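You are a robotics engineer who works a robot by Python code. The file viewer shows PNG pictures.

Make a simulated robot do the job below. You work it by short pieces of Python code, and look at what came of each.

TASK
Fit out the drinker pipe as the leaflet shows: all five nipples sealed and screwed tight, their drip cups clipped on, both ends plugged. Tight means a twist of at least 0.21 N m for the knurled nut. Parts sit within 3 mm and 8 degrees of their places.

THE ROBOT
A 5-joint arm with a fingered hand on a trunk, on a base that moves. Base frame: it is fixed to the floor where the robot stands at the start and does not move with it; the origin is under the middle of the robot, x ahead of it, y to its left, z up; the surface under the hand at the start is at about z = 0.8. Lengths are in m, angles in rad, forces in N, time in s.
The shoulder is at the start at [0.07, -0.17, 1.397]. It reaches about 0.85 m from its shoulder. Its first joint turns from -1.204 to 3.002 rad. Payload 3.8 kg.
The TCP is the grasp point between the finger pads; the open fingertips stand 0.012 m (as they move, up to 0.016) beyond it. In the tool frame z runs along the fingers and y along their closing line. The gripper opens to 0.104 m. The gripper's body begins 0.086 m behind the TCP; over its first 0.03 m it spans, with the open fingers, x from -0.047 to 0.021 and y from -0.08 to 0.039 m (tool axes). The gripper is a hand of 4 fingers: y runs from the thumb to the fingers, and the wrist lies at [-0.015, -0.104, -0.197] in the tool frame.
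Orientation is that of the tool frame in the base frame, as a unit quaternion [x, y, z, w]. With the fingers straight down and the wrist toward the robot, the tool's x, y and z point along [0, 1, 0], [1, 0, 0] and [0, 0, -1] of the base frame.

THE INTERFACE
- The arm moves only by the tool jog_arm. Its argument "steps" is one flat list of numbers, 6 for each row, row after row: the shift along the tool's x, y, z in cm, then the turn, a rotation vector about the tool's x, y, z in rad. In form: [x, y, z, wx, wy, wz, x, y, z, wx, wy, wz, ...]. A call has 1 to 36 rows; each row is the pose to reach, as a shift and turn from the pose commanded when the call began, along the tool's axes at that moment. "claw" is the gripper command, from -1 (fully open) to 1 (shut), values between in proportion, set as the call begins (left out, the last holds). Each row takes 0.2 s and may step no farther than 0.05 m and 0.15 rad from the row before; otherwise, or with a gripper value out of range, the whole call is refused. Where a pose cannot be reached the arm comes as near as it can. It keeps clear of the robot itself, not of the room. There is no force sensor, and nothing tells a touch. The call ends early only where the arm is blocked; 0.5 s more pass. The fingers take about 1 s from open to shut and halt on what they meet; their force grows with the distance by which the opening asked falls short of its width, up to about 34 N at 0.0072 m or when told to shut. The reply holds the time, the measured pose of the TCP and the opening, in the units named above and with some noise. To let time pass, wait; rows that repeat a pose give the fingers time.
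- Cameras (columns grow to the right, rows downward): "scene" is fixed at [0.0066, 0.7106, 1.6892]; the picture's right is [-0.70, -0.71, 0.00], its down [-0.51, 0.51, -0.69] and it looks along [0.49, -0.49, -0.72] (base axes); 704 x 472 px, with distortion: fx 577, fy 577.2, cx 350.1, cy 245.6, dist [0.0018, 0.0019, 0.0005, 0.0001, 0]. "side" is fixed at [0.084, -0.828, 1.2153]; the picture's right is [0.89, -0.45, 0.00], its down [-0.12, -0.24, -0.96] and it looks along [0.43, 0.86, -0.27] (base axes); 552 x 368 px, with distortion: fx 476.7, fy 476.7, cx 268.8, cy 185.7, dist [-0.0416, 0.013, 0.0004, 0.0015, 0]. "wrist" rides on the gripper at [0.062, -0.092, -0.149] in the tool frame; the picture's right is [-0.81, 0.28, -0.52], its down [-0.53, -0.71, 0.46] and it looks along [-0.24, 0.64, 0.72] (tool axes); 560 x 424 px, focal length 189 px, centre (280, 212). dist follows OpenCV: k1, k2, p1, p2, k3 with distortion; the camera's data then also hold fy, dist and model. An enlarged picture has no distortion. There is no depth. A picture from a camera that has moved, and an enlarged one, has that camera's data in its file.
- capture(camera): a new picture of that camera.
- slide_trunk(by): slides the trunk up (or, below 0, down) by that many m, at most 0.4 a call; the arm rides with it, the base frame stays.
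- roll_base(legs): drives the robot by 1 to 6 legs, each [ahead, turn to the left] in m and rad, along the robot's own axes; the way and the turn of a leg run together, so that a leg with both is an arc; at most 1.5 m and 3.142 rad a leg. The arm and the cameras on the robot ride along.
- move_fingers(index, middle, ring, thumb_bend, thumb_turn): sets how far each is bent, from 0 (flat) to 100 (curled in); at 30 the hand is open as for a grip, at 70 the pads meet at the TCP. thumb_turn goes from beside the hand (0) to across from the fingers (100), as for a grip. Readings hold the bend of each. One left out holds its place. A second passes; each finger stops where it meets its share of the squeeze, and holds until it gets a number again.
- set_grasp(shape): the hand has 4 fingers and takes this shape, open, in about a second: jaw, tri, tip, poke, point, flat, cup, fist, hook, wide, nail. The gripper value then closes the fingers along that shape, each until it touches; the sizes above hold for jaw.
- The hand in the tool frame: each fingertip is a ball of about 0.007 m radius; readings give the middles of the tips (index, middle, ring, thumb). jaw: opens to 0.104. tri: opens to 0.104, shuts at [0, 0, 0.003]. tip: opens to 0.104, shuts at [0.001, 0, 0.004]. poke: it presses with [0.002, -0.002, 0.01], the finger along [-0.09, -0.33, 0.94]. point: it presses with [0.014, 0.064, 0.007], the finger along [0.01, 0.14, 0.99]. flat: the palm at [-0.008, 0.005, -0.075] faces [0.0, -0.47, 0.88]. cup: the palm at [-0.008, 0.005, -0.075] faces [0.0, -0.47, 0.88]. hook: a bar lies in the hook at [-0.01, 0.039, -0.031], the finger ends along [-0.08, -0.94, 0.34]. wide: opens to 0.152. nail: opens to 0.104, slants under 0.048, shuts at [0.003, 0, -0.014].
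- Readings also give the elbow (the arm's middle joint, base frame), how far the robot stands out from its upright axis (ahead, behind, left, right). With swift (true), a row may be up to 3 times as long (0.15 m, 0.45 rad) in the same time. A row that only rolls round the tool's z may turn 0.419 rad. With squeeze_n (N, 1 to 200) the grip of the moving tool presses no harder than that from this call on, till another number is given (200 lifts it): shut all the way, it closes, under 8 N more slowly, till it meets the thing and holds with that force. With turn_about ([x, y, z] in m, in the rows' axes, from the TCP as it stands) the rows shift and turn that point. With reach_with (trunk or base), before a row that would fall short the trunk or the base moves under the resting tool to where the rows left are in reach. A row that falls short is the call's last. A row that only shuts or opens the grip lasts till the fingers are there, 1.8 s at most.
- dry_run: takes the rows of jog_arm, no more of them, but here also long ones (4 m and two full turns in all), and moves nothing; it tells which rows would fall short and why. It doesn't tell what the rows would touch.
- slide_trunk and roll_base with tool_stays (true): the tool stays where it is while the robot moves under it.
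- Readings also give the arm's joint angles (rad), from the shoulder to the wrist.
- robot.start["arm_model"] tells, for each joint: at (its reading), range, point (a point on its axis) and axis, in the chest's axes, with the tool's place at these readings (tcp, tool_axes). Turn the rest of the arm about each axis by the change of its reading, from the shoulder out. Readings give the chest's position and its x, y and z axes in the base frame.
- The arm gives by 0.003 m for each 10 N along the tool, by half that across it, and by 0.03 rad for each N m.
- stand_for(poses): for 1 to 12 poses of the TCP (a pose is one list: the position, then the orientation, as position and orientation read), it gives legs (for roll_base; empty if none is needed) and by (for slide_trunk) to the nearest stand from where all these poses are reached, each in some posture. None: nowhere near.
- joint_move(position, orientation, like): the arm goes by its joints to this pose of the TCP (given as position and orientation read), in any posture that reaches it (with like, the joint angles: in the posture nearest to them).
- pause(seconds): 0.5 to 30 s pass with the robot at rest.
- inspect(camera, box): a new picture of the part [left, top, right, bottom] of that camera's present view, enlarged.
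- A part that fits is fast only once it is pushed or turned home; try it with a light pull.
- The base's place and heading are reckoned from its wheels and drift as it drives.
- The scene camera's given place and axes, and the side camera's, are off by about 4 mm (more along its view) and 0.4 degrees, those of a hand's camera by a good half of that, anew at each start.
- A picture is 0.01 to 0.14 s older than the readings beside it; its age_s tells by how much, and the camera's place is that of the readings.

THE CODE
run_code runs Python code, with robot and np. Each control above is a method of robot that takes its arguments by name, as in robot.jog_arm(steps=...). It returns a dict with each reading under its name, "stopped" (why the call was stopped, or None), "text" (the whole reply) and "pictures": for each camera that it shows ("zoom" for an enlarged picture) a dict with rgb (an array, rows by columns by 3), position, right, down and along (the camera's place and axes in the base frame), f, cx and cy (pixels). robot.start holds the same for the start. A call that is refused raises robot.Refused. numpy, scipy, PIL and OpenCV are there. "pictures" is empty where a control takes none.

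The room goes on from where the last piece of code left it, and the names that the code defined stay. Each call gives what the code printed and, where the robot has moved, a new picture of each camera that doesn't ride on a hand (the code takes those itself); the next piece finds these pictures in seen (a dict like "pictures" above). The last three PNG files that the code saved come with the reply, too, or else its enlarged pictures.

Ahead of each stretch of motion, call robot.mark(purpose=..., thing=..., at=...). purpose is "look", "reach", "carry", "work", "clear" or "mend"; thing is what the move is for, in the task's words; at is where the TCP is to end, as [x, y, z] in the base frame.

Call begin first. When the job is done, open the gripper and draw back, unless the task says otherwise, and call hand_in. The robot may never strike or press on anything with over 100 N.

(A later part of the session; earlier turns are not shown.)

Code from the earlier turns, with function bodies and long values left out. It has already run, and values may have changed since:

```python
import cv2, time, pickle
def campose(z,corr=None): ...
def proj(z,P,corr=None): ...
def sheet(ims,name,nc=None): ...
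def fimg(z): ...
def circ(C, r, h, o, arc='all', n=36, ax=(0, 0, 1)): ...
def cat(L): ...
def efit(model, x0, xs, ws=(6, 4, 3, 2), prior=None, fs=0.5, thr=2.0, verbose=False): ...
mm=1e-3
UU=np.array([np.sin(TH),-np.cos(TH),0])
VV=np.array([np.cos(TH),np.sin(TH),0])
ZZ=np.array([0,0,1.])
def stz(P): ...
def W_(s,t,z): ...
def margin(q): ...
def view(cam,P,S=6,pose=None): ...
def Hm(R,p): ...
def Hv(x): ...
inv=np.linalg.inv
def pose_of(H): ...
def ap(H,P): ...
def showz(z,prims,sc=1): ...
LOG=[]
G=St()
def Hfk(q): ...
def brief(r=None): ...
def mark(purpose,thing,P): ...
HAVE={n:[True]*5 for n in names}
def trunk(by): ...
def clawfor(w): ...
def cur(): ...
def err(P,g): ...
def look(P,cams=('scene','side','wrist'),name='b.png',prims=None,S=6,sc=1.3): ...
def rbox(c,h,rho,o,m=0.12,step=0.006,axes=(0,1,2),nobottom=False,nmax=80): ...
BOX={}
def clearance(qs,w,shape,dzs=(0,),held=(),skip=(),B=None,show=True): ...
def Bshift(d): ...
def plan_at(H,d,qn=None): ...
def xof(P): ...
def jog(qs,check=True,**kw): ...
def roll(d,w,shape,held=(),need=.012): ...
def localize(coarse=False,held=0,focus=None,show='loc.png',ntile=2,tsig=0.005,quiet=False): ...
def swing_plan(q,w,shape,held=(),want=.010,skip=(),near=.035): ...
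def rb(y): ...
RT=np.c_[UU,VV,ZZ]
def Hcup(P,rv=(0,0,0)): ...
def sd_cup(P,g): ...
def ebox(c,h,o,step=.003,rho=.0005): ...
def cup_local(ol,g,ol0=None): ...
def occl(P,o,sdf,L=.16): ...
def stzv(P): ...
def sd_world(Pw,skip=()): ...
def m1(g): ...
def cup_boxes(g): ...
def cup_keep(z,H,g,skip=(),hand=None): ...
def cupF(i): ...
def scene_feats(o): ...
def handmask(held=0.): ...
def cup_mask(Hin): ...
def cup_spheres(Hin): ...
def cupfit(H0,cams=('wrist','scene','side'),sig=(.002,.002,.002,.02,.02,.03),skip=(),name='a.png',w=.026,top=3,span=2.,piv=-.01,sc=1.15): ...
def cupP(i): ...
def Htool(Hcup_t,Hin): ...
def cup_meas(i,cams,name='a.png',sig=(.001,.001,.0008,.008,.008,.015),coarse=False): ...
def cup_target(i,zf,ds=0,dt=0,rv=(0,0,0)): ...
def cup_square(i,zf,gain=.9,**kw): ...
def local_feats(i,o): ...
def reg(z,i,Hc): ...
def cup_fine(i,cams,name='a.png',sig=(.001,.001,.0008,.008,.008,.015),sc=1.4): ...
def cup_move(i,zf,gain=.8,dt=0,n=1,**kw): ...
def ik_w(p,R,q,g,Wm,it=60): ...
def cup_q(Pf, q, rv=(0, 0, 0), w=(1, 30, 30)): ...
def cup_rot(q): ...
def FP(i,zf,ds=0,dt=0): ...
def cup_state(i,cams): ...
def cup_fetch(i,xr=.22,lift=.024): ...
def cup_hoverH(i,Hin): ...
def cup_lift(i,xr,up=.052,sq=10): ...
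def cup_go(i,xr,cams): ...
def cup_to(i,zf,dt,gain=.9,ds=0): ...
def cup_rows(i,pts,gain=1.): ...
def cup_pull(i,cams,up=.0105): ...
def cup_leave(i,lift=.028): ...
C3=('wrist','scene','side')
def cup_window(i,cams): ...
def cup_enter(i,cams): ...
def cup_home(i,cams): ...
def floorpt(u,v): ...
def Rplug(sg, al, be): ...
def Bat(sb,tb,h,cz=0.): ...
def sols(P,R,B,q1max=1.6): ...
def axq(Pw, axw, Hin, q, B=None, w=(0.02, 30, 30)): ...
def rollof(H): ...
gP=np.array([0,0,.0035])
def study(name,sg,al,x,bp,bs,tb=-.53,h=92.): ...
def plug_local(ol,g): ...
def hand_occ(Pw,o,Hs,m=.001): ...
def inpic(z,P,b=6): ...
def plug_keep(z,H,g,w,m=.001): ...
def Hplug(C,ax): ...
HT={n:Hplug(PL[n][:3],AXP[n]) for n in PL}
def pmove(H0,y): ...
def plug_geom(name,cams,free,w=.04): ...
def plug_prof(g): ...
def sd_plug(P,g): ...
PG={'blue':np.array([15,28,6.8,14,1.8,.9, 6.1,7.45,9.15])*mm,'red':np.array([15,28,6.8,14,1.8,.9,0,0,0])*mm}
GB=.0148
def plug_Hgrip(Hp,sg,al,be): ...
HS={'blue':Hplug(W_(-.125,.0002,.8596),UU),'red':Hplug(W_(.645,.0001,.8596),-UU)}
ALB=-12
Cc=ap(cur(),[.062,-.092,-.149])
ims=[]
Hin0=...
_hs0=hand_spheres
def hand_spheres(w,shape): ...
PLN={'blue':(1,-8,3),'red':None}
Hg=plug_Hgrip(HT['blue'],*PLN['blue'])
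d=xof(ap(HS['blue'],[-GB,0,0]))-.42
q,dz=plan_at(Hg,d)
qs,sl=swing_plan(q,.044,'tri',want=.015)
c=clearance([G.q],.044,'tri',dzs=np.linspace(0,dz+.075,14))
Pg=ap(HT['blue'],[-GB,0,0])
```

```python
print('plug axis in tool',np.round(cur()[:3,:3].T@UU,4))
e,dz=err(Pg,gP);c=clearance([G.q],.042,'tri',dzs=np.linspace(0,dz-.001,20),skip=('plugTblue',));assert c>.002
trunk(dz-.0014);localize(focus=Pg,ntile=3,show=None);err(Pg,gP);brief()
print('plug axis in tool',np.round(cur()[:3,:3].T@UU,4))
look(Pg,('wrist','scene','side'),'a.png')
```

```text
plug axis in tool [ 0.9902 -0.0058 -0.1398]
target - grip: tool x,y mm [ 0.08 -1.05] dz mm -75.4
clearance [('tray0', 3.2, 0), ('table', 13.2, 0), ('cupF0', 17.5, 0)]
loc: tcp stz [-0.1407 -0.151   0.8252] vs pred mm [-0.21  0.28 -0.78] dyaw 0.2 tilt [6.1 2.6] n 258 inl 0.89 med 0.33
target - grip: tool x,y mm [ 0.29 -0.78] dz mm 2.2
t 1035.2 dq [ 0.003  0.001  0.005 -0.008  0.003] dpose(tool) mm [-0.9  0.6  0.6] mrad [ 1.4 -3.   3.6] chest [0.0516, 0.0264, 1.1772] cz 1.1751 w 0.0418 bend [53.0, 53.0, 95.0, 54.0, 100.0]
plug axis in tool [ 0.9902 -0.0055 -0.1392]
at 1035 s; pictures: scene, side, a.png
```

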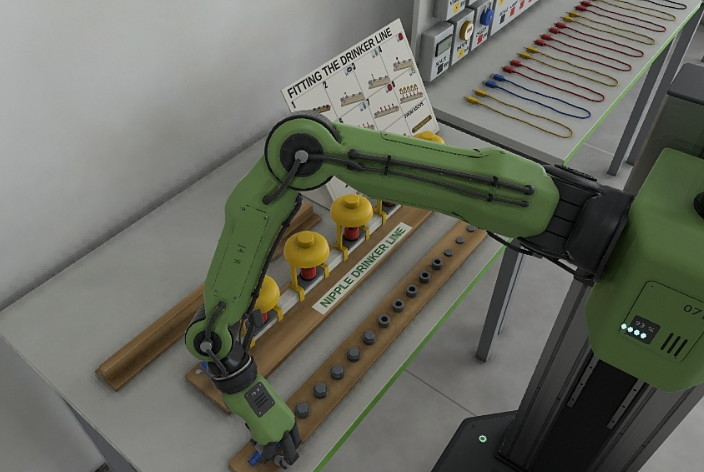

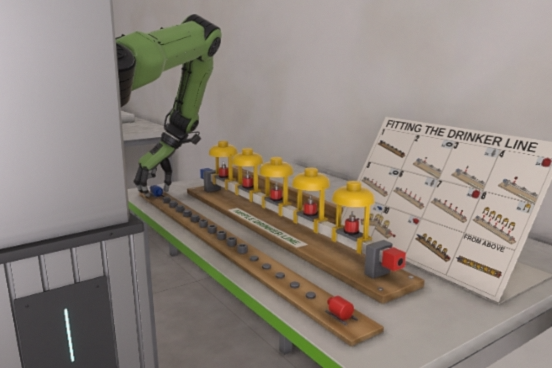

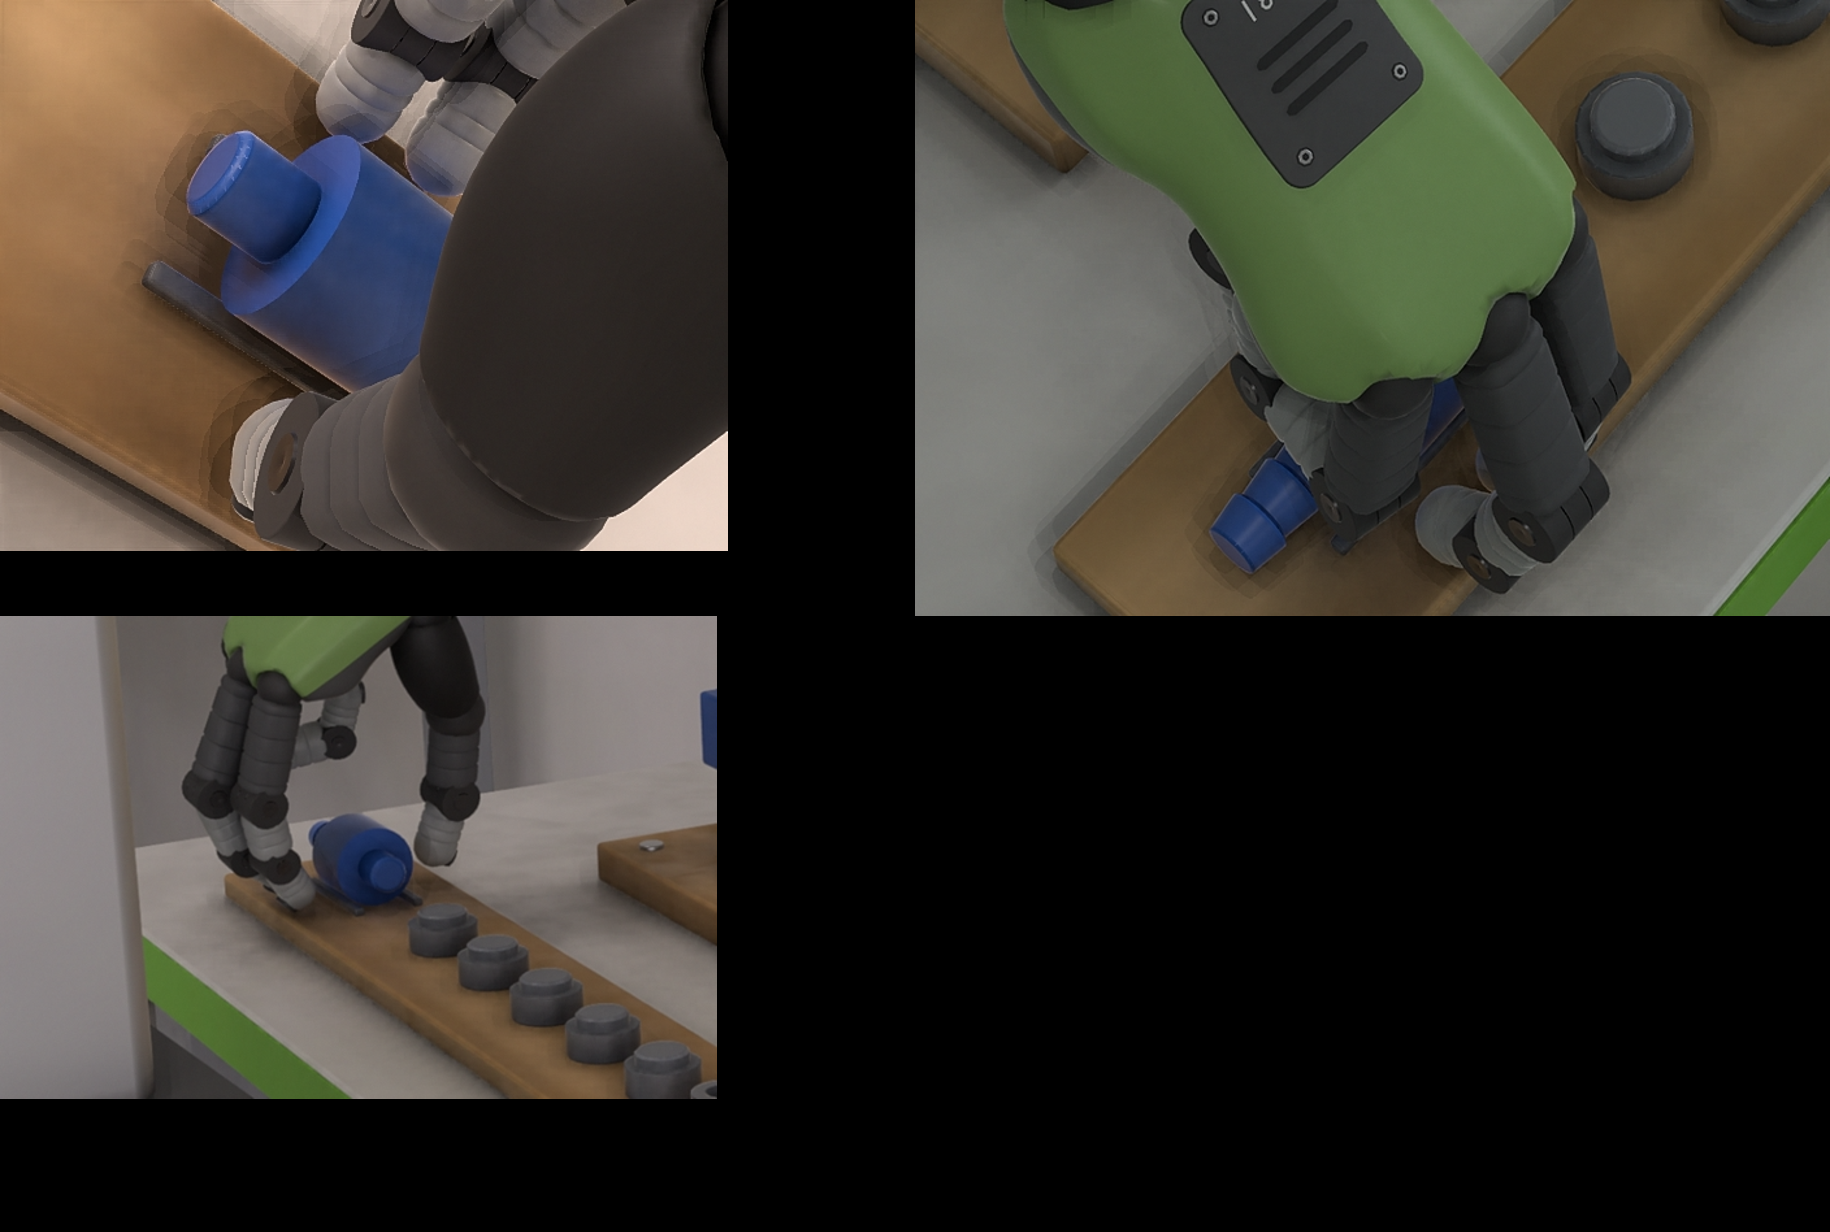

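```python
PG['blue']=np.array([15,27.9,6.8,13.8,2.0,.9, 6.08,7.43,9.1])*mm
Hb,gb,i1=plug_geom('blue',('wrist','side'),[0,2,3,5],w=.042);sheet(i1,'b.png',2)
def plug_mask(Hin,g):
    a=np.linspace(0,2*np.pi,24);ring=lambda x,r:np.c_[x+0*a,r*np.cos(a),r*np.sin(a)]
    M=[np.vstack([ring(.001,.0165),ring(-.029,.0165)]),np.vstack([ring(0,.0085),ring(.015,.0085)])]
    if g[8]>0: M.append(np.vstack([ring(-.028,.009),ring(-.057,.009)]))
    G.mpts=[ap(Hin,Q) for Q in M]
def plug_spheres(Hin,g):
    L=[(-.006,.0162),(-.014,.0162),(-.022,.0162),(.004,.0075),(.009,.0082)]+([(-.033,.008),(-.042,.008),(-.05,.008)] if g[8]>0 else [])
    return np.array([np.r_[ap(Hin,[x,0,0]),r] for x,r in L])
H0=cur();Hin=inv(H0)@HT['blue'];q,e_,sv=axq(HT['blue'][:3,3]+[0,0,.0015],UU,Hin,G.q);print(np.round(q-G.q,4),e_)
jog([q]*6,claw=1,squeeze_n=25);brief();print(G.last['fingertips'])
HAVE['plug']['blue']=False;G.Hin=inv(cur())@HT['blue'];plug_mask(G.Hin,PG['blue'])
look(Pg,('wrist','side'),'a.png')
```

```text
blue [-126.08 -150.26  823.77] ax [ 1.    -0.007  0.003] g [15.01 27.9   7.08 14.02  2.    2.13  6.08  7.43  9.1 ] 136 143 0.8602941176470589
[ 0.0035 -0.003  -0.0025  0.0084  0.0004] 9.618568810014062e-11
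t 1036.9 dq [-0.     0.002  0.006 -0.013  0.003] dpose(tool) mm [-1.   0.5  1.6] mrad [ 7.2 -0.3  2.7] chest [0.0519, 0.0265, 1.1772] cz 1.1751 w 0.0216 bend [62.0, 62.0, 99.0, 62.0, 100.0]
[[0.0105, 0.0163, 0.004], [-0.0088, 0.0197, 0.0029], [-0.0252, -0.0075, -0.0609], [-0.0005, -0.0202, 0.0032]]
at 1037 s; pictures: scene, side, b.png, a.png
```

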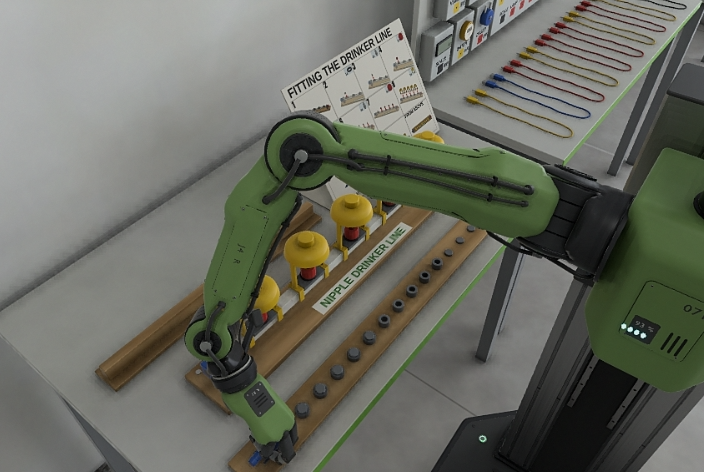

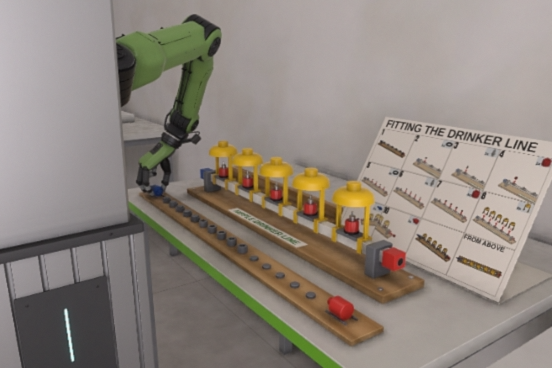

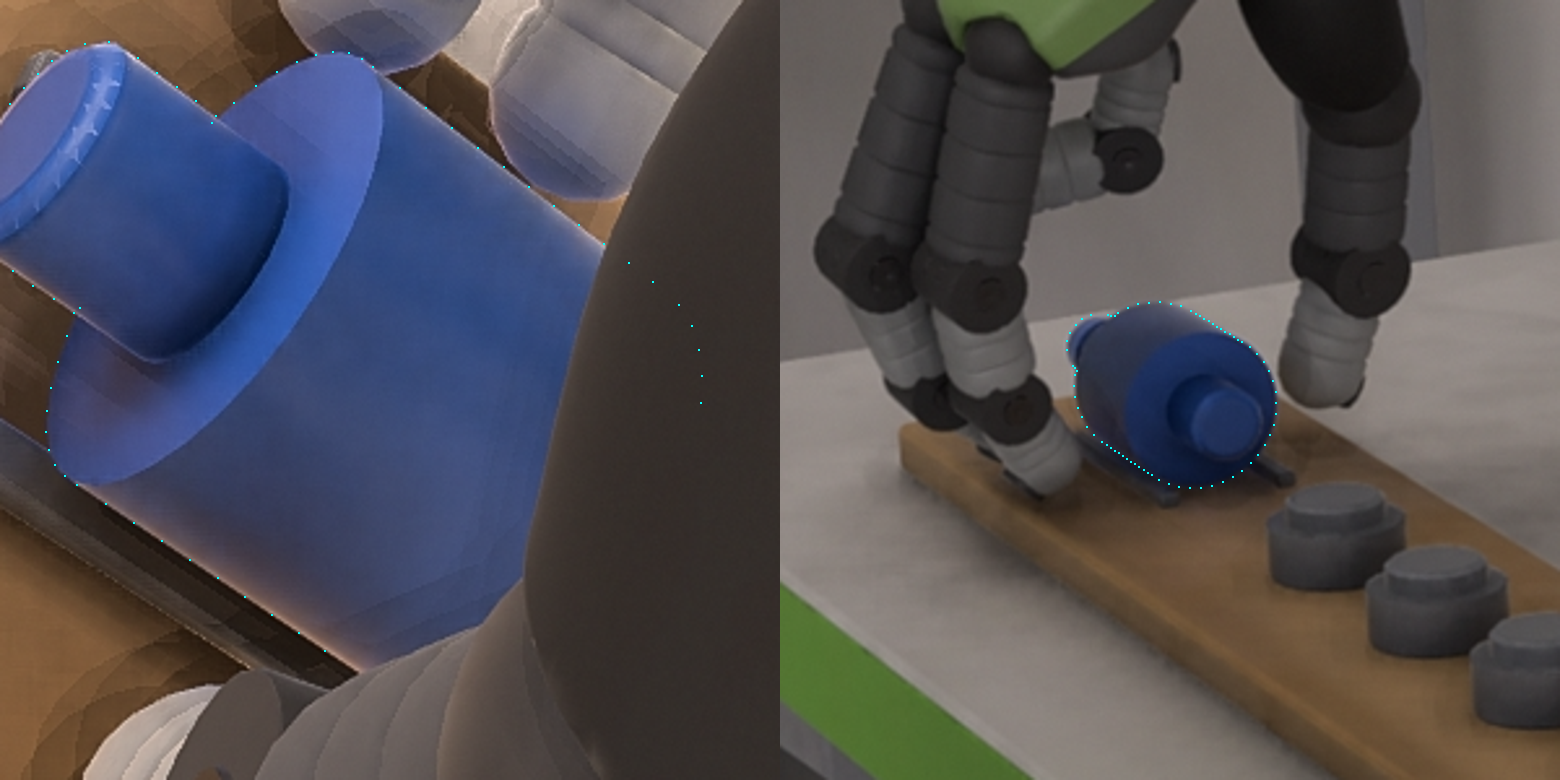

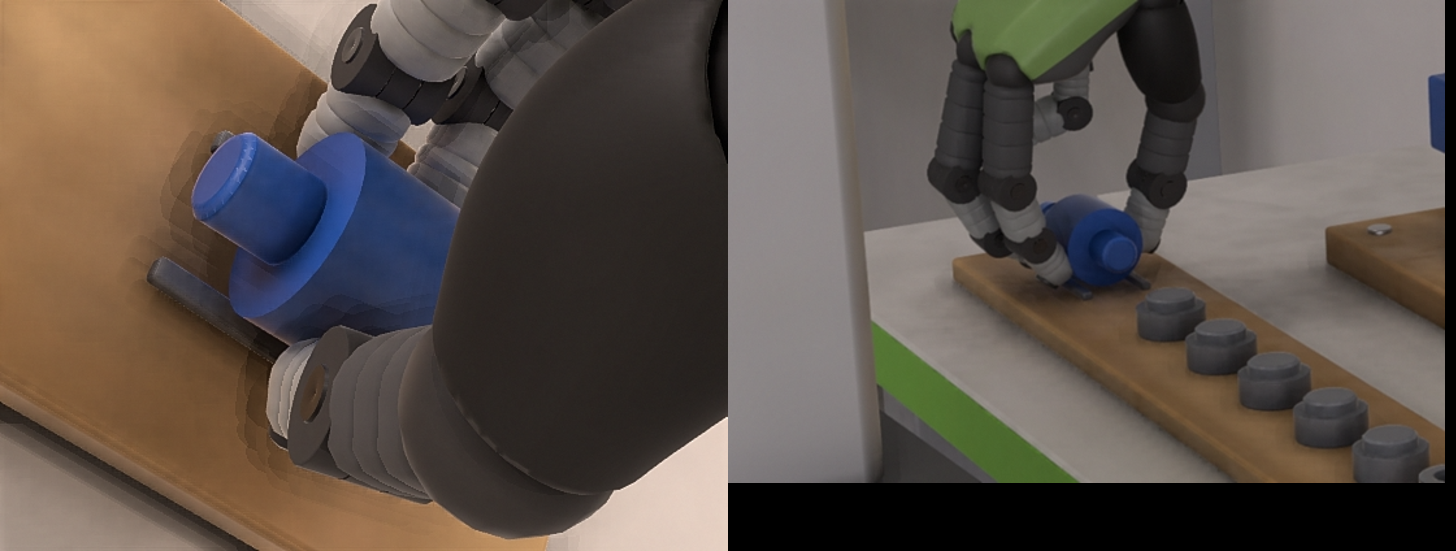

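```python
PG['blue']=np.array([15,27.9,6.95,13.9,2.0,1.3, 6.08,7.43,9.1])*mm;PG['red']=np.array([15,28.0,6.9,13.8,2.0,1.3,0,0,0])*mm
def iscol(z,P,name):
    u=np.clip(np.round(proj(z,P)),0,[z['rgb'].shape[1]-1,z['rgb'].shape[0]-1]).astype(int);c=cv2.GaussianBlur(z['rgb'],(0,0),1.)[u[:,1],u[:,0]].astype(float)+1
    return (c[:,2]>1.12*c[:,0])&(c[:,2]>1.1*c[:,1]) if name=='blue' else (c[:,0]>1.75*c[:,1])&(c[:,0]>1.6*c[:,2])
def plug_pts(z,H,name,w=.026,m=0.,inn=.0016):
    g=PG[name];o=campose(z)[1];ol=ap(inv(H),o);P,T,_=plug_local(ol,g);k=plug_keep(z,H,g,w,m);P,T=P[k],T[k]
    n=np.array([sd_plug(P+1e-4*e,g)-sd_plug(P-1e-4*e,g) for e in np.eye(3)]).T;n/=np.linalg.norm(n,axis=1)[:,None]+1e-12
    d=P-ol;d/=np.linalg.norm(d,axis=1)[:,None];nn=np.cross(T,d);nn/=np.linalg.norm(nn,axis=1)[:,None];nn*=np.sign((nn*n).sum(1))[:,None]
    k=iscol(z,ap(H,P-inn*nn),name);P,T=P[k],T[k]
    if ol[0]>.01:
        Pc,Tc=circ([0,0,0],g[0],0,ol,(-70,70),20,(1,0,0));Pw=ap(H,Pc)
        k=inpic(z,Pw)&~occl(Pw,o,lambda X:sd_world(X)-.0006,L=.4)&~hand_occ(Pw,o,hand_spheres(w,'tri'),m)&iscol(z,Pw,name)
        P=np.vstack([P,Pc[k]]);T=np.vstack([T,Tc[k]])
    return P,T
def pstate(H,name):
    Hs=HS[name];D=inv(Hs)@H;tip=ap(H,[PG[name][3],0,0]);dt=stz(tip)-stz(Hs[:3,3]);a=RT.T@H[:3,0]*(1 if name=='blue' else -1)
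    return 'shoulder %s gap %.2f | tip off t %.2f z %.2f | axis dt/ds %.2f dz/ds %.2f deg'%(np.round(stz(H[:3,3])/mm,2),-D[0,3]/mm,(tip-Hs[:3,3])@VV/mm,(tip-Hs[:3,3])[2]/mm,np.degrees(a[1]),np.degrees(a[2]))
def plug_fit(name,cams,H0=None,sig=(.001,.001,.001,.03,.03),pic='a.png',span=2.,top=3):
    H0=cur()@G.Hin if H0 is None else H0;sig=np.array(sig);Hp=Hm(np.eye(3),[-GB,0,0]);Hx=lambda y:pmove(H0@Hp,y)@inv(Hp)
    Zs=[view(c,ap(H0,[-.004 if c=='wrist' else -.015,0,0]),6,pose_of(cur()@G.X)) for c in cams];LP=[plug_pts(z,H0,name,inn=.003) for z in Zs]
    def m1(y):
        H=Hx(y);return [(z,ap(H,P),T@H[:3,:3].T) for z,(P,T) in zip(Zs,LP) if len(P)],None
    L0=m1(np.zeros(5))[0];rs=np.random.RandomState(0).uniform(-span,span,(12000,5))*np.random.RandomState(1).uniform(.2,1,(12000,1));S=-.03*(rs**2).sum(1);Lj=[m1(np.eye(5)[j]*sig*.3)[0] for j in range(5)]
    for k,(z,P,T) in enumerate(L0):
        I=cv2.GaussianBlur(fimg(z),(0,0),1.5);gx=cv2.Sobel(I,cv2.CV_32F,1,0)/8;gy=cv2.Sobel(I,cv2.CV_32F,0,1)/8;u=proj(z,P);t=proj(z,P+1e-4*T)-u;t/=np.linalg.norm(t,axis=1)[:,None]
        J=np.array([(proj(z,Lj[j][k][1])-u)/.3 for j in range(5)]);U=np.clip(np.round(u[None]+np.einsum('nj,jpc->npc',rs,J)),0,[gx.shape[1]-1,gx.shape[0]-1]).astype(int)
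        S=S+np.sqrt(np.minimum(np.linalg.norm(-gx[U[...,1],U[...,0]]*t[None,:,1:]+gy[U[...,1],U[...,0]]*t[None,:,:1],axis=2),10)).mean(1)*min(1,len(P)/40)
    R_=[]
    for r in [np.zeros(5)]+list(rs[np.argsort(-S)[:top]]):
        y,inf=efit(m1,r*sig,[mm]*3+[.02]*2,ws=(6,4,3,2),prior=lambda y:y/sig);R_.append((inf['inl']*inf['n'],y,inf))
    _,y,inf=max(R_,key=lambda r:r[0]);LP=[plug_pts(z,Hx(y),name) for z in Zs];y,inf=efit(m1,y,[mm]*3+[.02]*2,ws=(3,2,2),prior=lambda y:y/sig);H=Hx(y);G.V=Zs
    if pic: sheet([showz(z,[P],1.4) for z,P,T in m1(y)[0]],pic,2)
    Hin=inv(cur())@H;print(pstate(H,name),'\n  in hand',np.round(ap(Hin,[-GB,0,0])/mm,2),'axis',np.round(Hin[:3,0],4),'n',[len(P) for P,T in LP],'inl %.2f'%inf['inl'],'sd',np.round(inf['sd']*1e3,2))
    G.Hin=Hin;plug_mask(Hin,PG[name]);return H
mark('carry','blue plug',(HS['blue']@inv(G.Hin))[:3,3])
trunk(.030);brief();print(G.last['fingertips']);localize(ntile=3,show=None)
H=plug_fit('blue',C3,sig=(.001,.0015,.0015,.05,.05))
```

```text
t 1037.9 dq [-0.     0.002  0.008 -0.015  0.003] dpose(tool) mm [-0.   2.3  1.2] mrad [ 4.5 -0.9  1.4] chest [0.0534, 0.0269, 1.2072] cz 1.2051 w 0.0216 bend [62.0, 62.0, 100.0, 61.0, 100.0]
[[0.0105, 0.0163, 0.004], [-0.0088, 0.0197, 0.0029], [-0.0256, -0.0045, -0.0657], [-0.0001, -0.0195, 0.0036]]
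loc: tcp stz [-0.1403 -0.1506  0.8565] vs pred mm [ 0.42  0.32 -0.17] dyaw 0.7 tilt [2.8 2.2] n 165 inl 0.95 med 0.23
shoulder [-125.64 -149.43  855.4 ] gap 0.64 | tip off t -148.90 z -3.92 | axis dt/ds 3.03 dz/ds 1.13 deg 
  in hand [ 0.06 -0.34  1.42] axis [ 0.986  -0.0586 -0.156 ] n [75, 31, 75] inl 0.76 sd [0.03 0.03 0.04 1.39 1.05]
at 1038 s; pictures: scene, side, a.png
```

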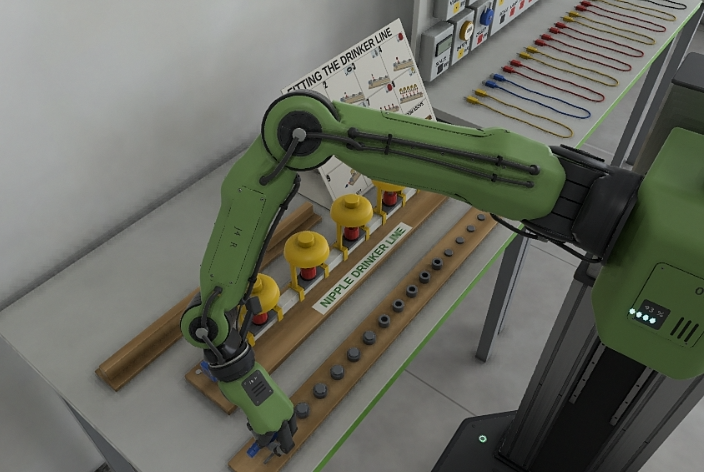

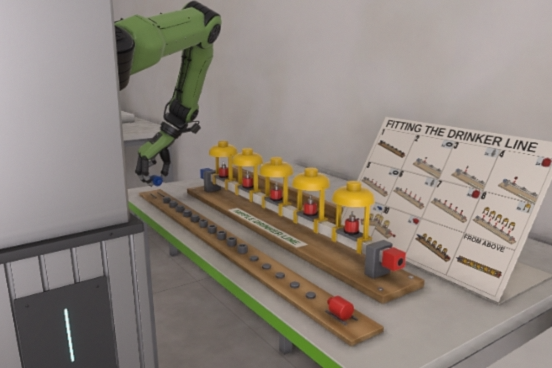

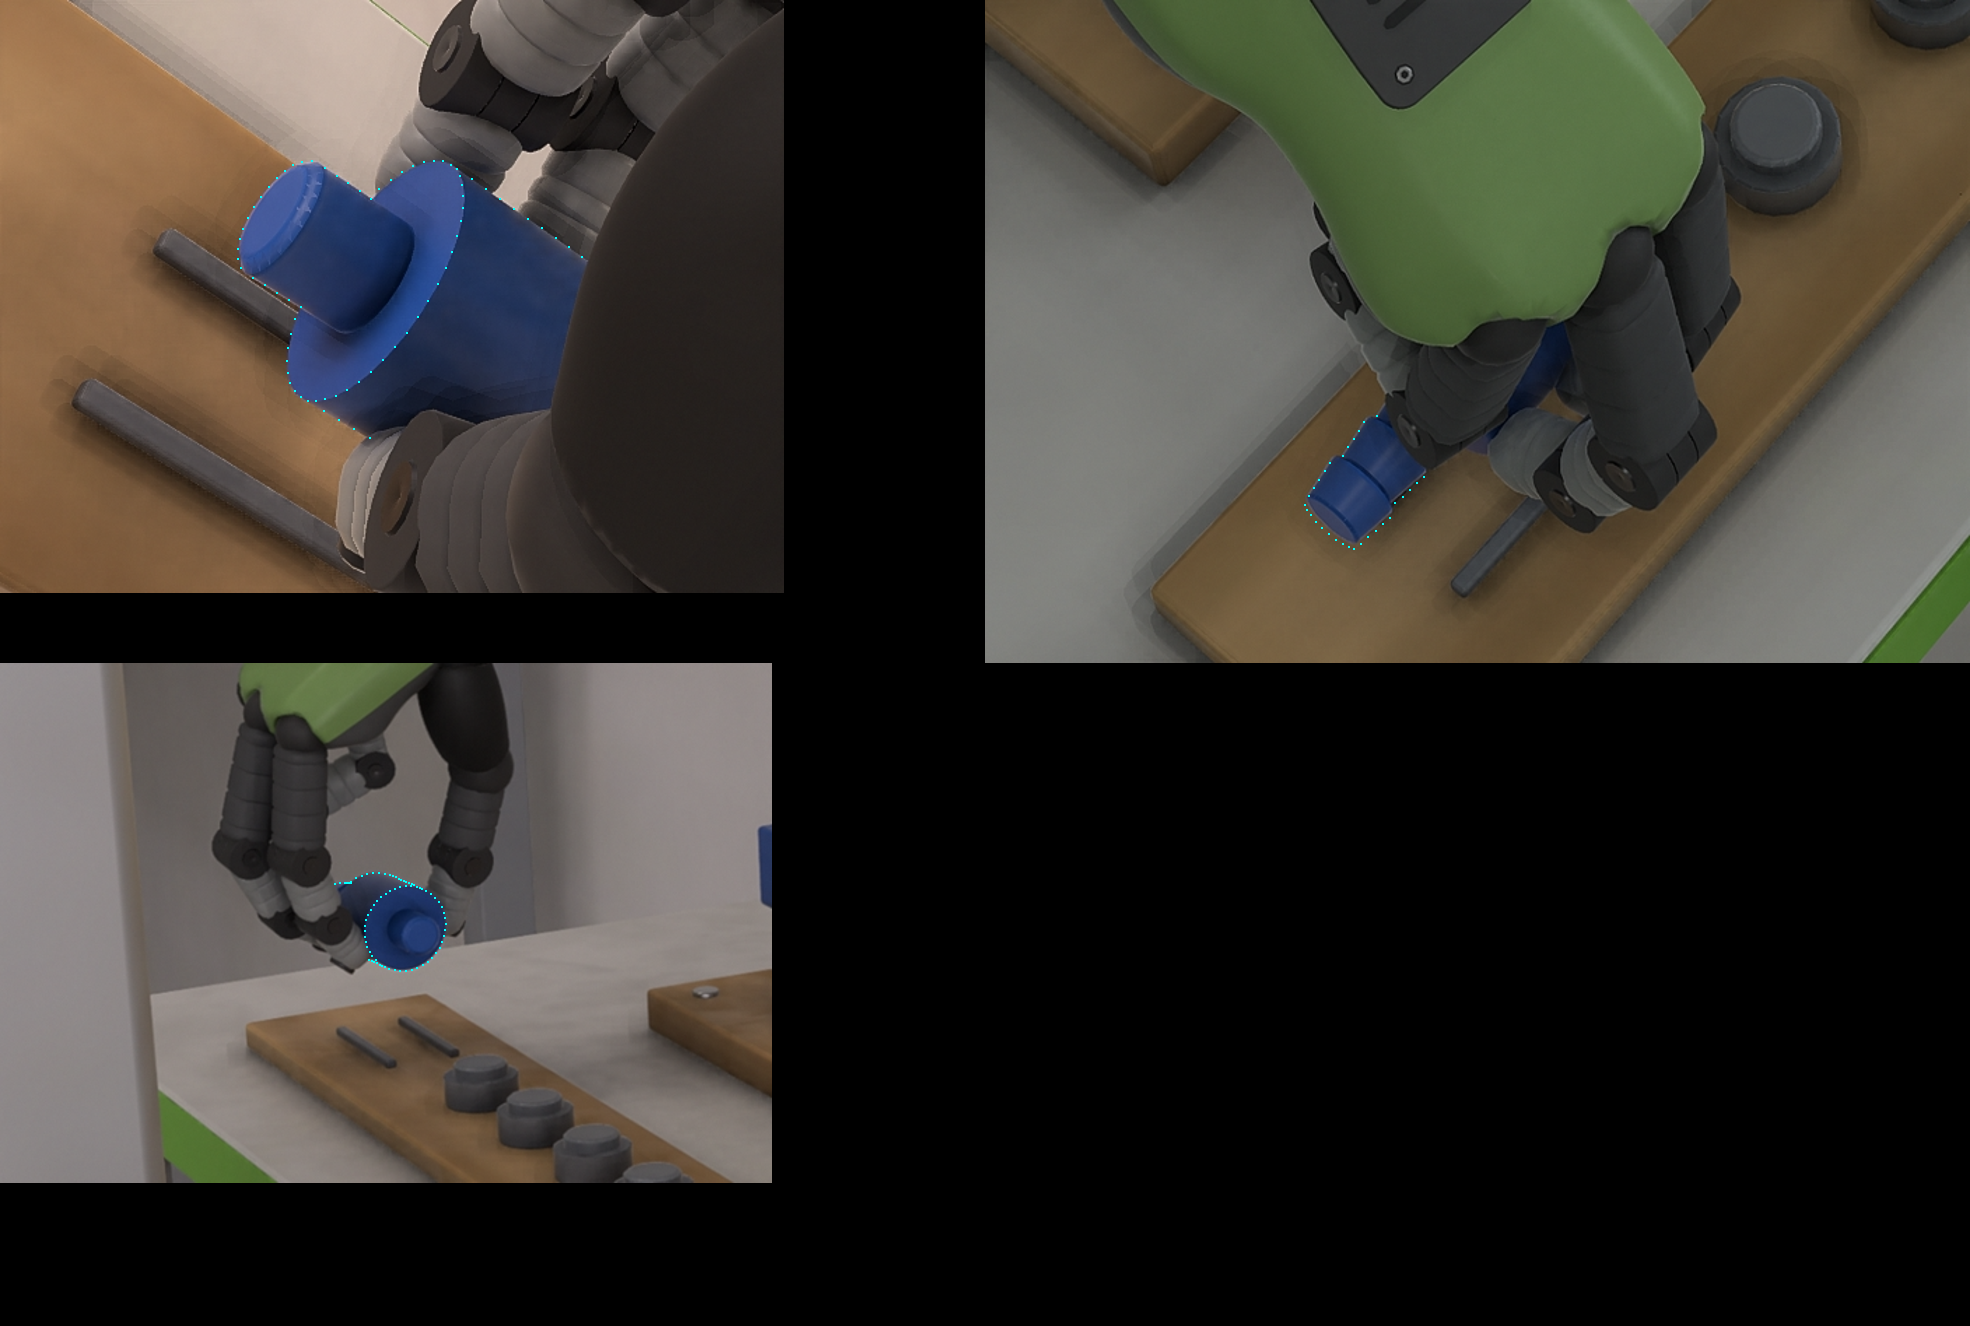

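```python
def plug_P(name,gap,dt=0,dz=0): return ap(HS[name],[-gap,0,0])+dt*VV+dz*ZZ
def Bz(dz): return Hm(np.eye(3),[0,0,dz])@G.B
for dz in(-.10,-.08,-.06,-.04,-.02):
    q,e,sv=axq(plug_P('blue',.026),UU,G.Hin,[-1.0,2.04,.9,1.4,.66],Bz(dz));q2,e2,sv2=axq(plug_P('blue',-.004),UU,G.Hin,q,Bz(dz))
    print(dz,np.round(q,2),round(e,5),'roll %.1f %.1f mg %.2f %.2f sv %.3f'%(rollof(G.B@Hfk(q)),rollof(G.B@Hfk(q2)),margin(q),margin(q2),sv2),np.round((q2-q)/.03,2))
    clearance([q,q2],.028,'tri',B=Bz(dz))
```

```text
-0.1 [-0.99  2.09  0.87  1.36  0.73] 0.0 roll 4.3 -2.0 mg 0.16 0.20 sv 0.073 [ 1.09 -2.7  -0.04  3.13 -0.85]
clearance [('skL0', 0.4, 1), ('pipe', 23.1, 1), ('brL0', 33.1, 1)]
-0.08 [-1.02  2.09  0.9   1.29  0.71] 0.0 roll 6.1 -0.1 mg 0.14 0.17 sv 0.073 [ 1.04 -2.72 -0.06  3.16 -0.99]
clearance [('skL0', 0.3, 1), ('pipe', 23.0, 1), ('board0', 33.0, 1)]
-0.06 [-1.05  2.09  0.93  1.21  0.69] 0.0 roll 8.2 2.0 mg 0.11 0.14 sv 0.073 [ 1.02 -2.75 -0.07  3.18 -1.13]
clearance [('skL0', 0.1, 1), ('pipe', 23.0, 1), ('board0', 32.1, 1)]
-0.04 [-1.08  2.1   0.97  1.13  0.68] 0.0 roll 10.5 4.4 mg 0.07 0.10 sv 0.071 [ 1.02 -2.79 -0.05  3.19 -1.28]
clearance [('skL0', -0.0, 1), ('pipe', 22.9, 1), ('board0', 31.2, 1)]
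-0.02 [-1.11  2.11  1.01  1.04  0.67] 0.0 roll 13.2 7.1 mg 0.04 0.07 sv 0.069 [ 1.04 -2.85 -0.    3.18 -1.44]
clearance [('skL0', -0.3, 1), ('pipe', 22.8, 1), ('board0', 30.2, 1)]
at 1038 s; pictures: none, as the robot has not moved
```

```python
DZ=-.07;q,e,sv=axq(plug_P('blue',.026),UU,G.Hin,[-1.0,2.04,.9,1.4,.66],Bz(DZ));Hs=plug_spheres(G.Hin,PG['blue'])
qs,sl=swing_plan(q,.028,'tri',Hs,want=.018);assert sl>-.002
jog(qs);localize(focus=HS['blue'][:3,3],ntile=3,show='loc.png');brief()
H=plug_fit('blue',C3,sig=(.0007,.0007,.0007,.02,.02))
```

```text
swing (0, 0, 1) rows 8 slack 9.5 clear 27.5 cupF0 start 29.7 max tilt 11.4
loc: tcp stz [-0.1649 -0.0002  0.9312] vs pred mm [0.78 0.08 0.23] dyaw -4.1 tilt [ 0.7 -0.9] n 497 inl 0.76 med 0.35
t 1039.9 dq [ 0.004 -0.005  0.008 -0.01   0.003] dpose(tool) mm [-0.9  1.3  1.2] mrad [ 0.4 -3.3  7.7] chest [0.0533, 0.0267, 1.2071] cz 1.2051 w 0.0216 bend [62.0, 62.0, 100.0, 61.0, 100.0]
shoulder [-150.28    0.3   929.93] gap 25.28 | tip off t -0.02 z 70.22 | axis dt/ds -0.49 dz/ds -0.43 deg 
  in hand [-0.04 -0.51  1.25] axis [ 0.9869 -0.0536 -0.152 ] n [75, 31, 75] inl 0.93 sd [0.03 0.02 0.04 1.27 0.95]
at 1040 s; pictures: scene, side, loc.png, a.png
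```

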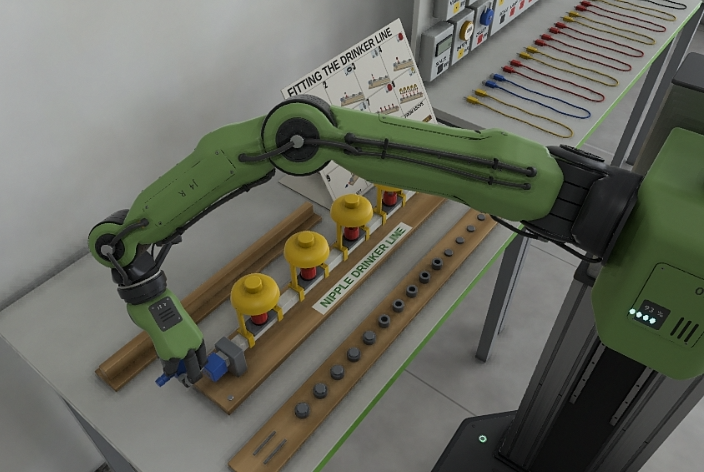

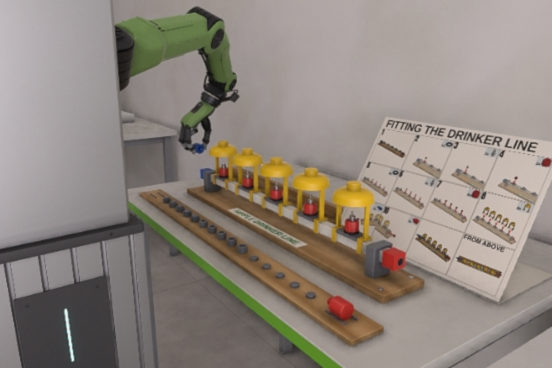

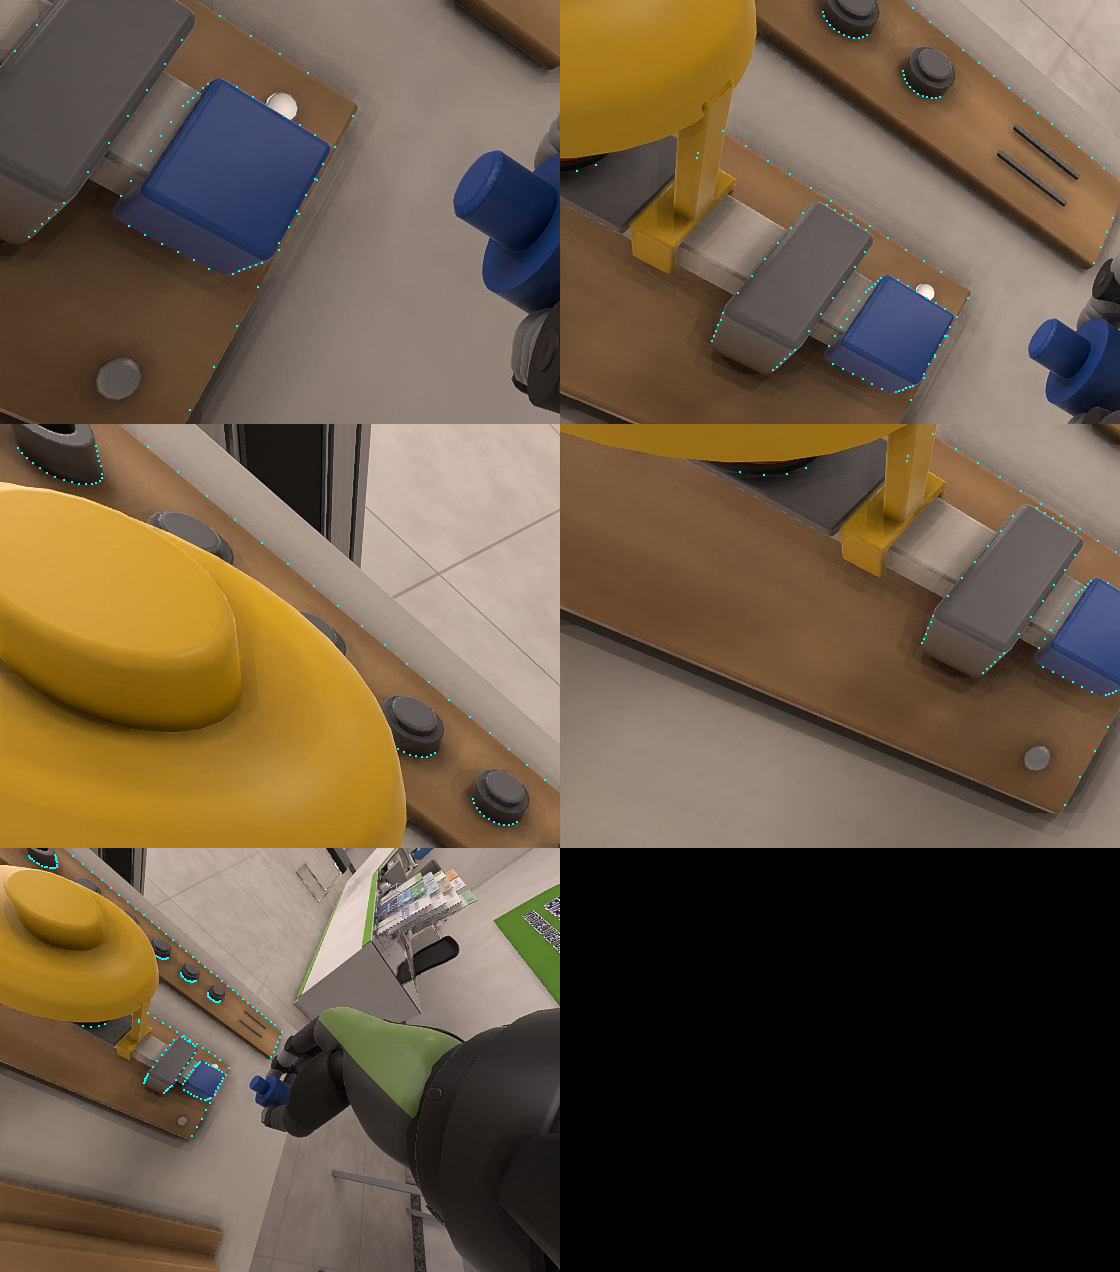

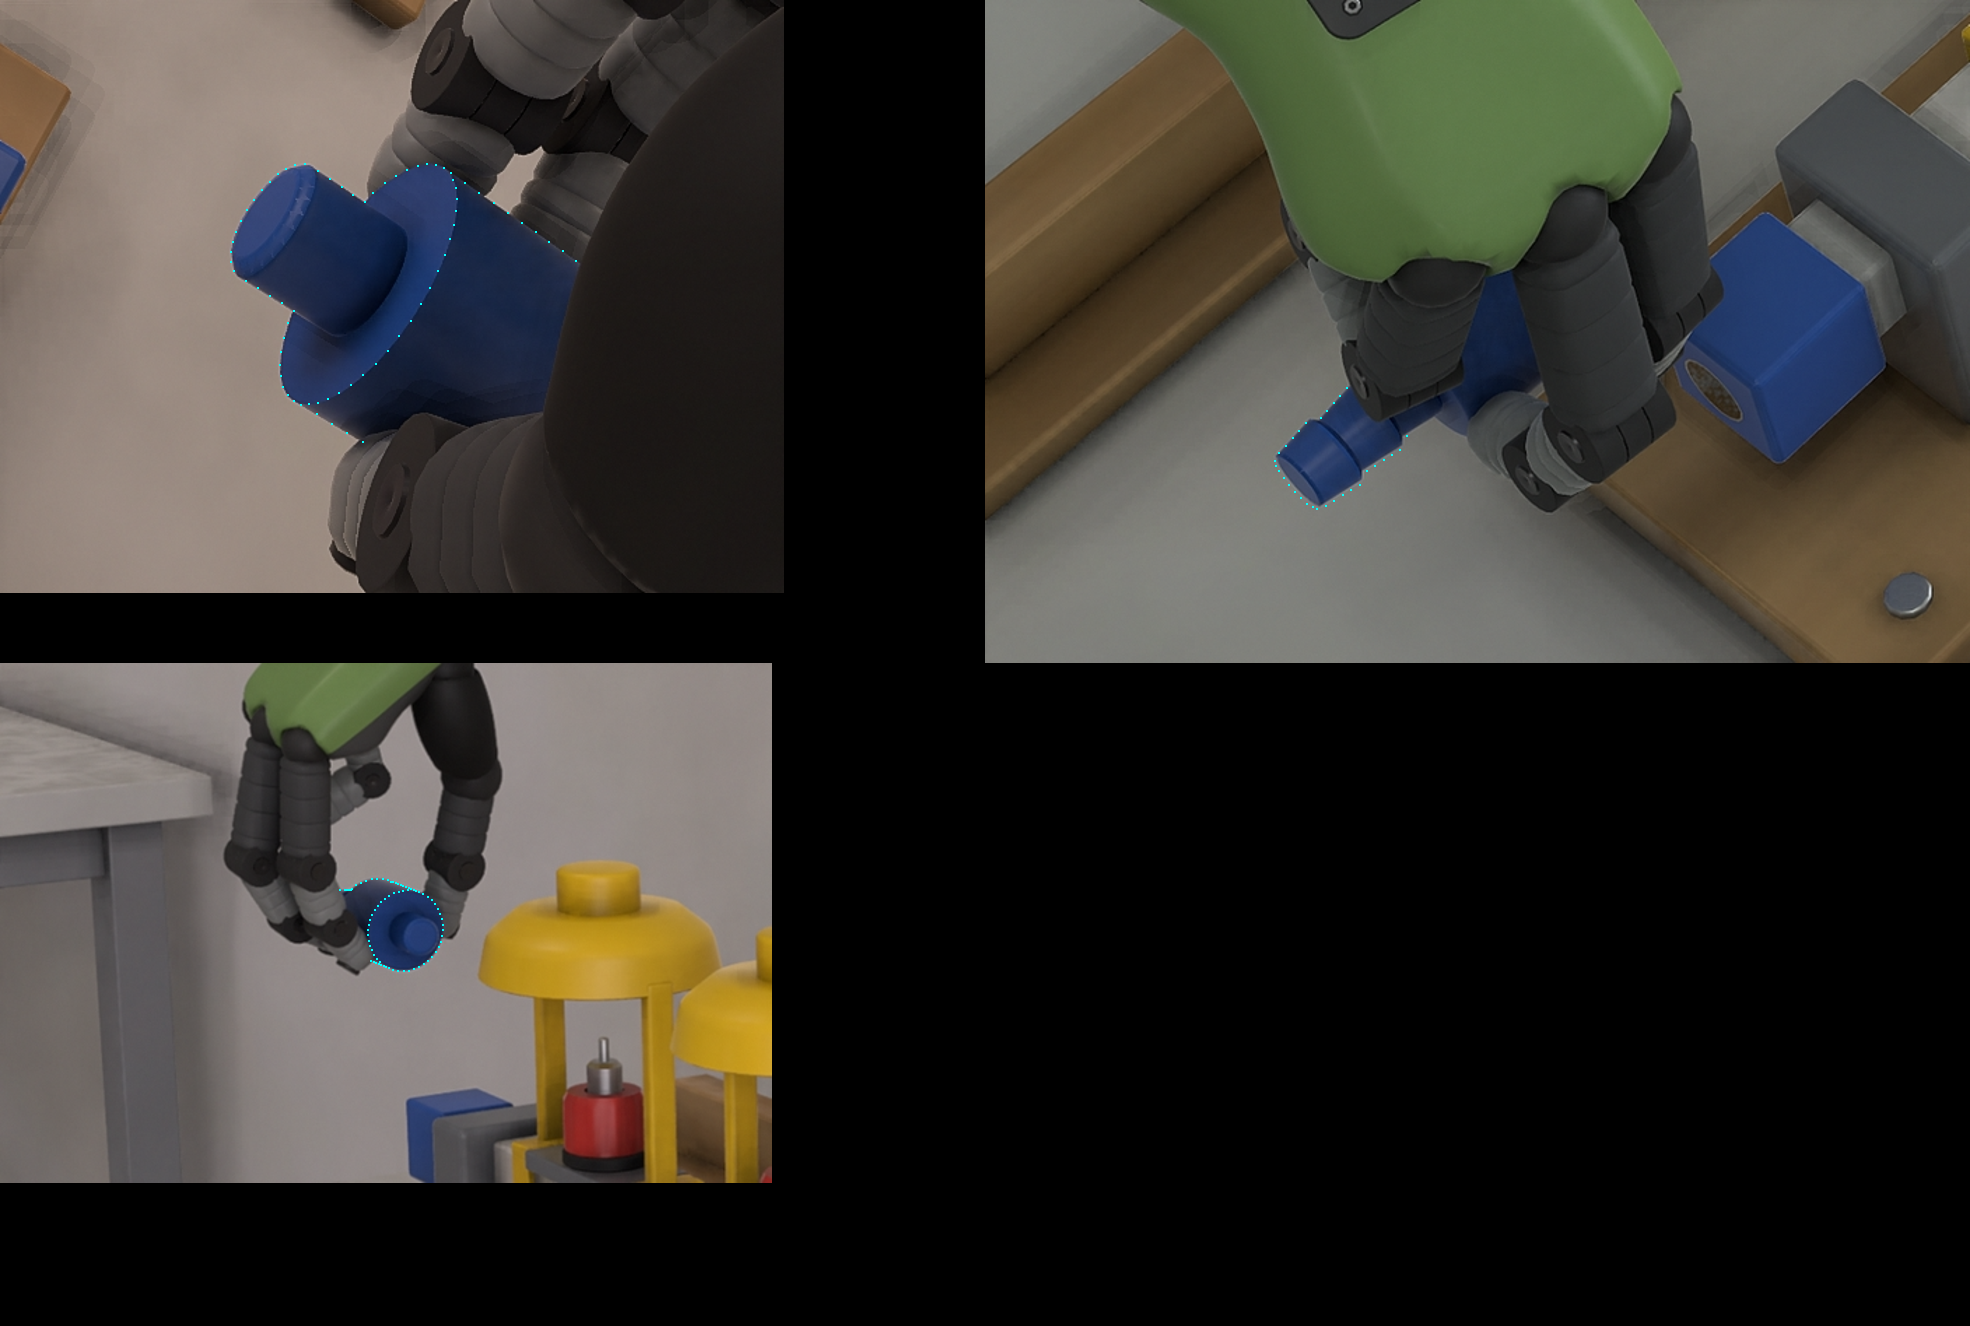

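```python
def sock_feats(name,o):
    Q=[]
    for n in (('skL','brL') if name=='blue' else ('skR','brR')):
        y=BOX[n][0];Q.append(rbox(W_(*y[:3]),y[3:6],y[6],o,m=.12,step=.002,nobottom=n[0]=='b'))
    return cat(Q)
def sock_pts(z,name,H,w=.026):
    o=campose(z)[1];P,T=sock_feats(name,o);Hi=inv(H)
    k=inpic(z,P)&~occl(ap(Hi,P),ap(Hi,o),lambda X:sd_plug(X,PG[name])-.0015,L=.12)&~occl(P,o,lambda X:sd_world(X)+.0012,L=.4)&~hand_occ(P,o,hand_spheres(w,'tri'),.003)
    return P[k],T[k]
def plug_fine(name,cams,pic='a.png',sig=(.001,.0006,.0006,.012,.012),hin_sig=None,sc=1.4,w=.026):
    H0=cur()@G.Hin;sig=np.array(sig);Hp=Hm(np.eye(3),[-GB,0,0]);Hc0=cur()@G.X;Pm=(H0[:3,3]+ap(HS[name],[.02,0,0]))/2
    Zs=[view(c,Pm if c=='wrist' else ap(H0,[0,0,0]),5 if c=='wrist' else 6,pose_of(Hc0)) for c in cams];c0=[(z['cx'],z['cy']) for z in Zs]
    Hpv=Hm(np.eye(3),HS[name][:3,3])
    def setc(y):
        D=Hpv@Hv(y[5:11])@inv(Hpv);j=11
        for z,c in zip(Zs,c0):
            if z['cam']=='wrist': z['Rw'],z['pw']=pose_of(D@Hc0)
            else: z['cx'],z['cy']=c[0]+y[j],c[1]+y[j+1];j+=2
        return D,D@pmove(H0@Hp,y[:5])@inv(Hp)
    n=11+2*sum(c!='wrist' for c in cams);s_=np.r_[sig,[.003]*3,[.0008]*3,[1.]*(n-11)];y=np.zeros(n)
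    for ws in((6,4,3),(3,2,2)):
        D,H=setc(y);LP=[plug_pts(z,H,name,w=w,inn=.0022 if ws[0]>3 else .0016) for z in Zs];LS=[sock_pts(z,name,H,w) for z in Zs]
        def m1(y):
            D,H=setc(y);return [(z,np.vstack([ap(H,P),S]),np.vstack([T@H[:3,:3].T,ST])) for z,(P,T),(S,ST) in zip(Zs,LP,LS)],None
        y,inf=efit(m1,y,s_,ws=ws,prior=lambda y:y/s_)
    D,H=setc(y);G.V=Zs;G.finf=inf
    if pic: sheet([showz(z,[ap(H,P),S],sc) for z,(P,T),(S,ST) in zip(Zs,LP,LS)],pic,2)
    G.B=D@G.B;Hin=inv(cur())@H;G.Hin=Hin;plug_mask(Hin,PG[name])
    print('FINE',pstate(H,name),'\n  in hand',np.round(ap(Hin,[-GB,0,0])/mm,2),'axis',np.round(Hin[:3,0],4),'cam',np.round(y[5:11]*1e3,2),'px',np.round(y[11:],2),'n',[(len(P[0]),len(S[0])) for P,S in zip(LP,LS)],'inl %.2f'%inf['inl'])
    return H
dz=-(H[2,3]-.8596);c=clearance([G.q],.028,'tri',dzs=np.linspace(0,dz,16),held=plug_spheres(G.Hin,PG['blue']));assert c>.005
trunk(dz);localize(focus=HS['blue'][:3,3],ntile=3,show=None);brief()
H=plug_fine('blue',C3)
```

```text
clearance [('skL0', 8.2, 0), ('board0', 31.0, 0), ('pipe', 33.1, 0)]
loc: tcp stz [-0.1654 -0.0012  0.8612] vs pred mm [-0.53 -1.01  0.35] dyaw 0.7 tilt [ 1.  -0.5] n 391 inl 0.78 med 0.34
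t 1041.2 dq [ 0.006 -0.003  0.01  -0.009  0.005] dpose(tool) mm [-1.7  2.8 -0. ] mrad [ 1.4 -1.7  7.5] chest [0.0532, 0.0261, 1.1354] cz 1.1347 w 0.0216 bend [62.0, 62.0, 100.0, 60.0, 100.0]
FINE shoulder [-150.09   -1.01  860.12] gap 25.09 | tip off t -1.98 z 0.33 | axis dt/ds -3.17 dz/ds -0.79 deg 
  in hand [ 0.15 -0.56  1.25] axis [ 0.9894 -0.0057 -0.1454] cam [-5.71 -0.18 -0.66  0.39 -0.5   0.53] px [ 0.08 -0.1  -0.11  0.13] n [(68, 32), (34, 28), (60, 37)] inl 0.84
at 1041 s; pictures: scene, side, a.png
```

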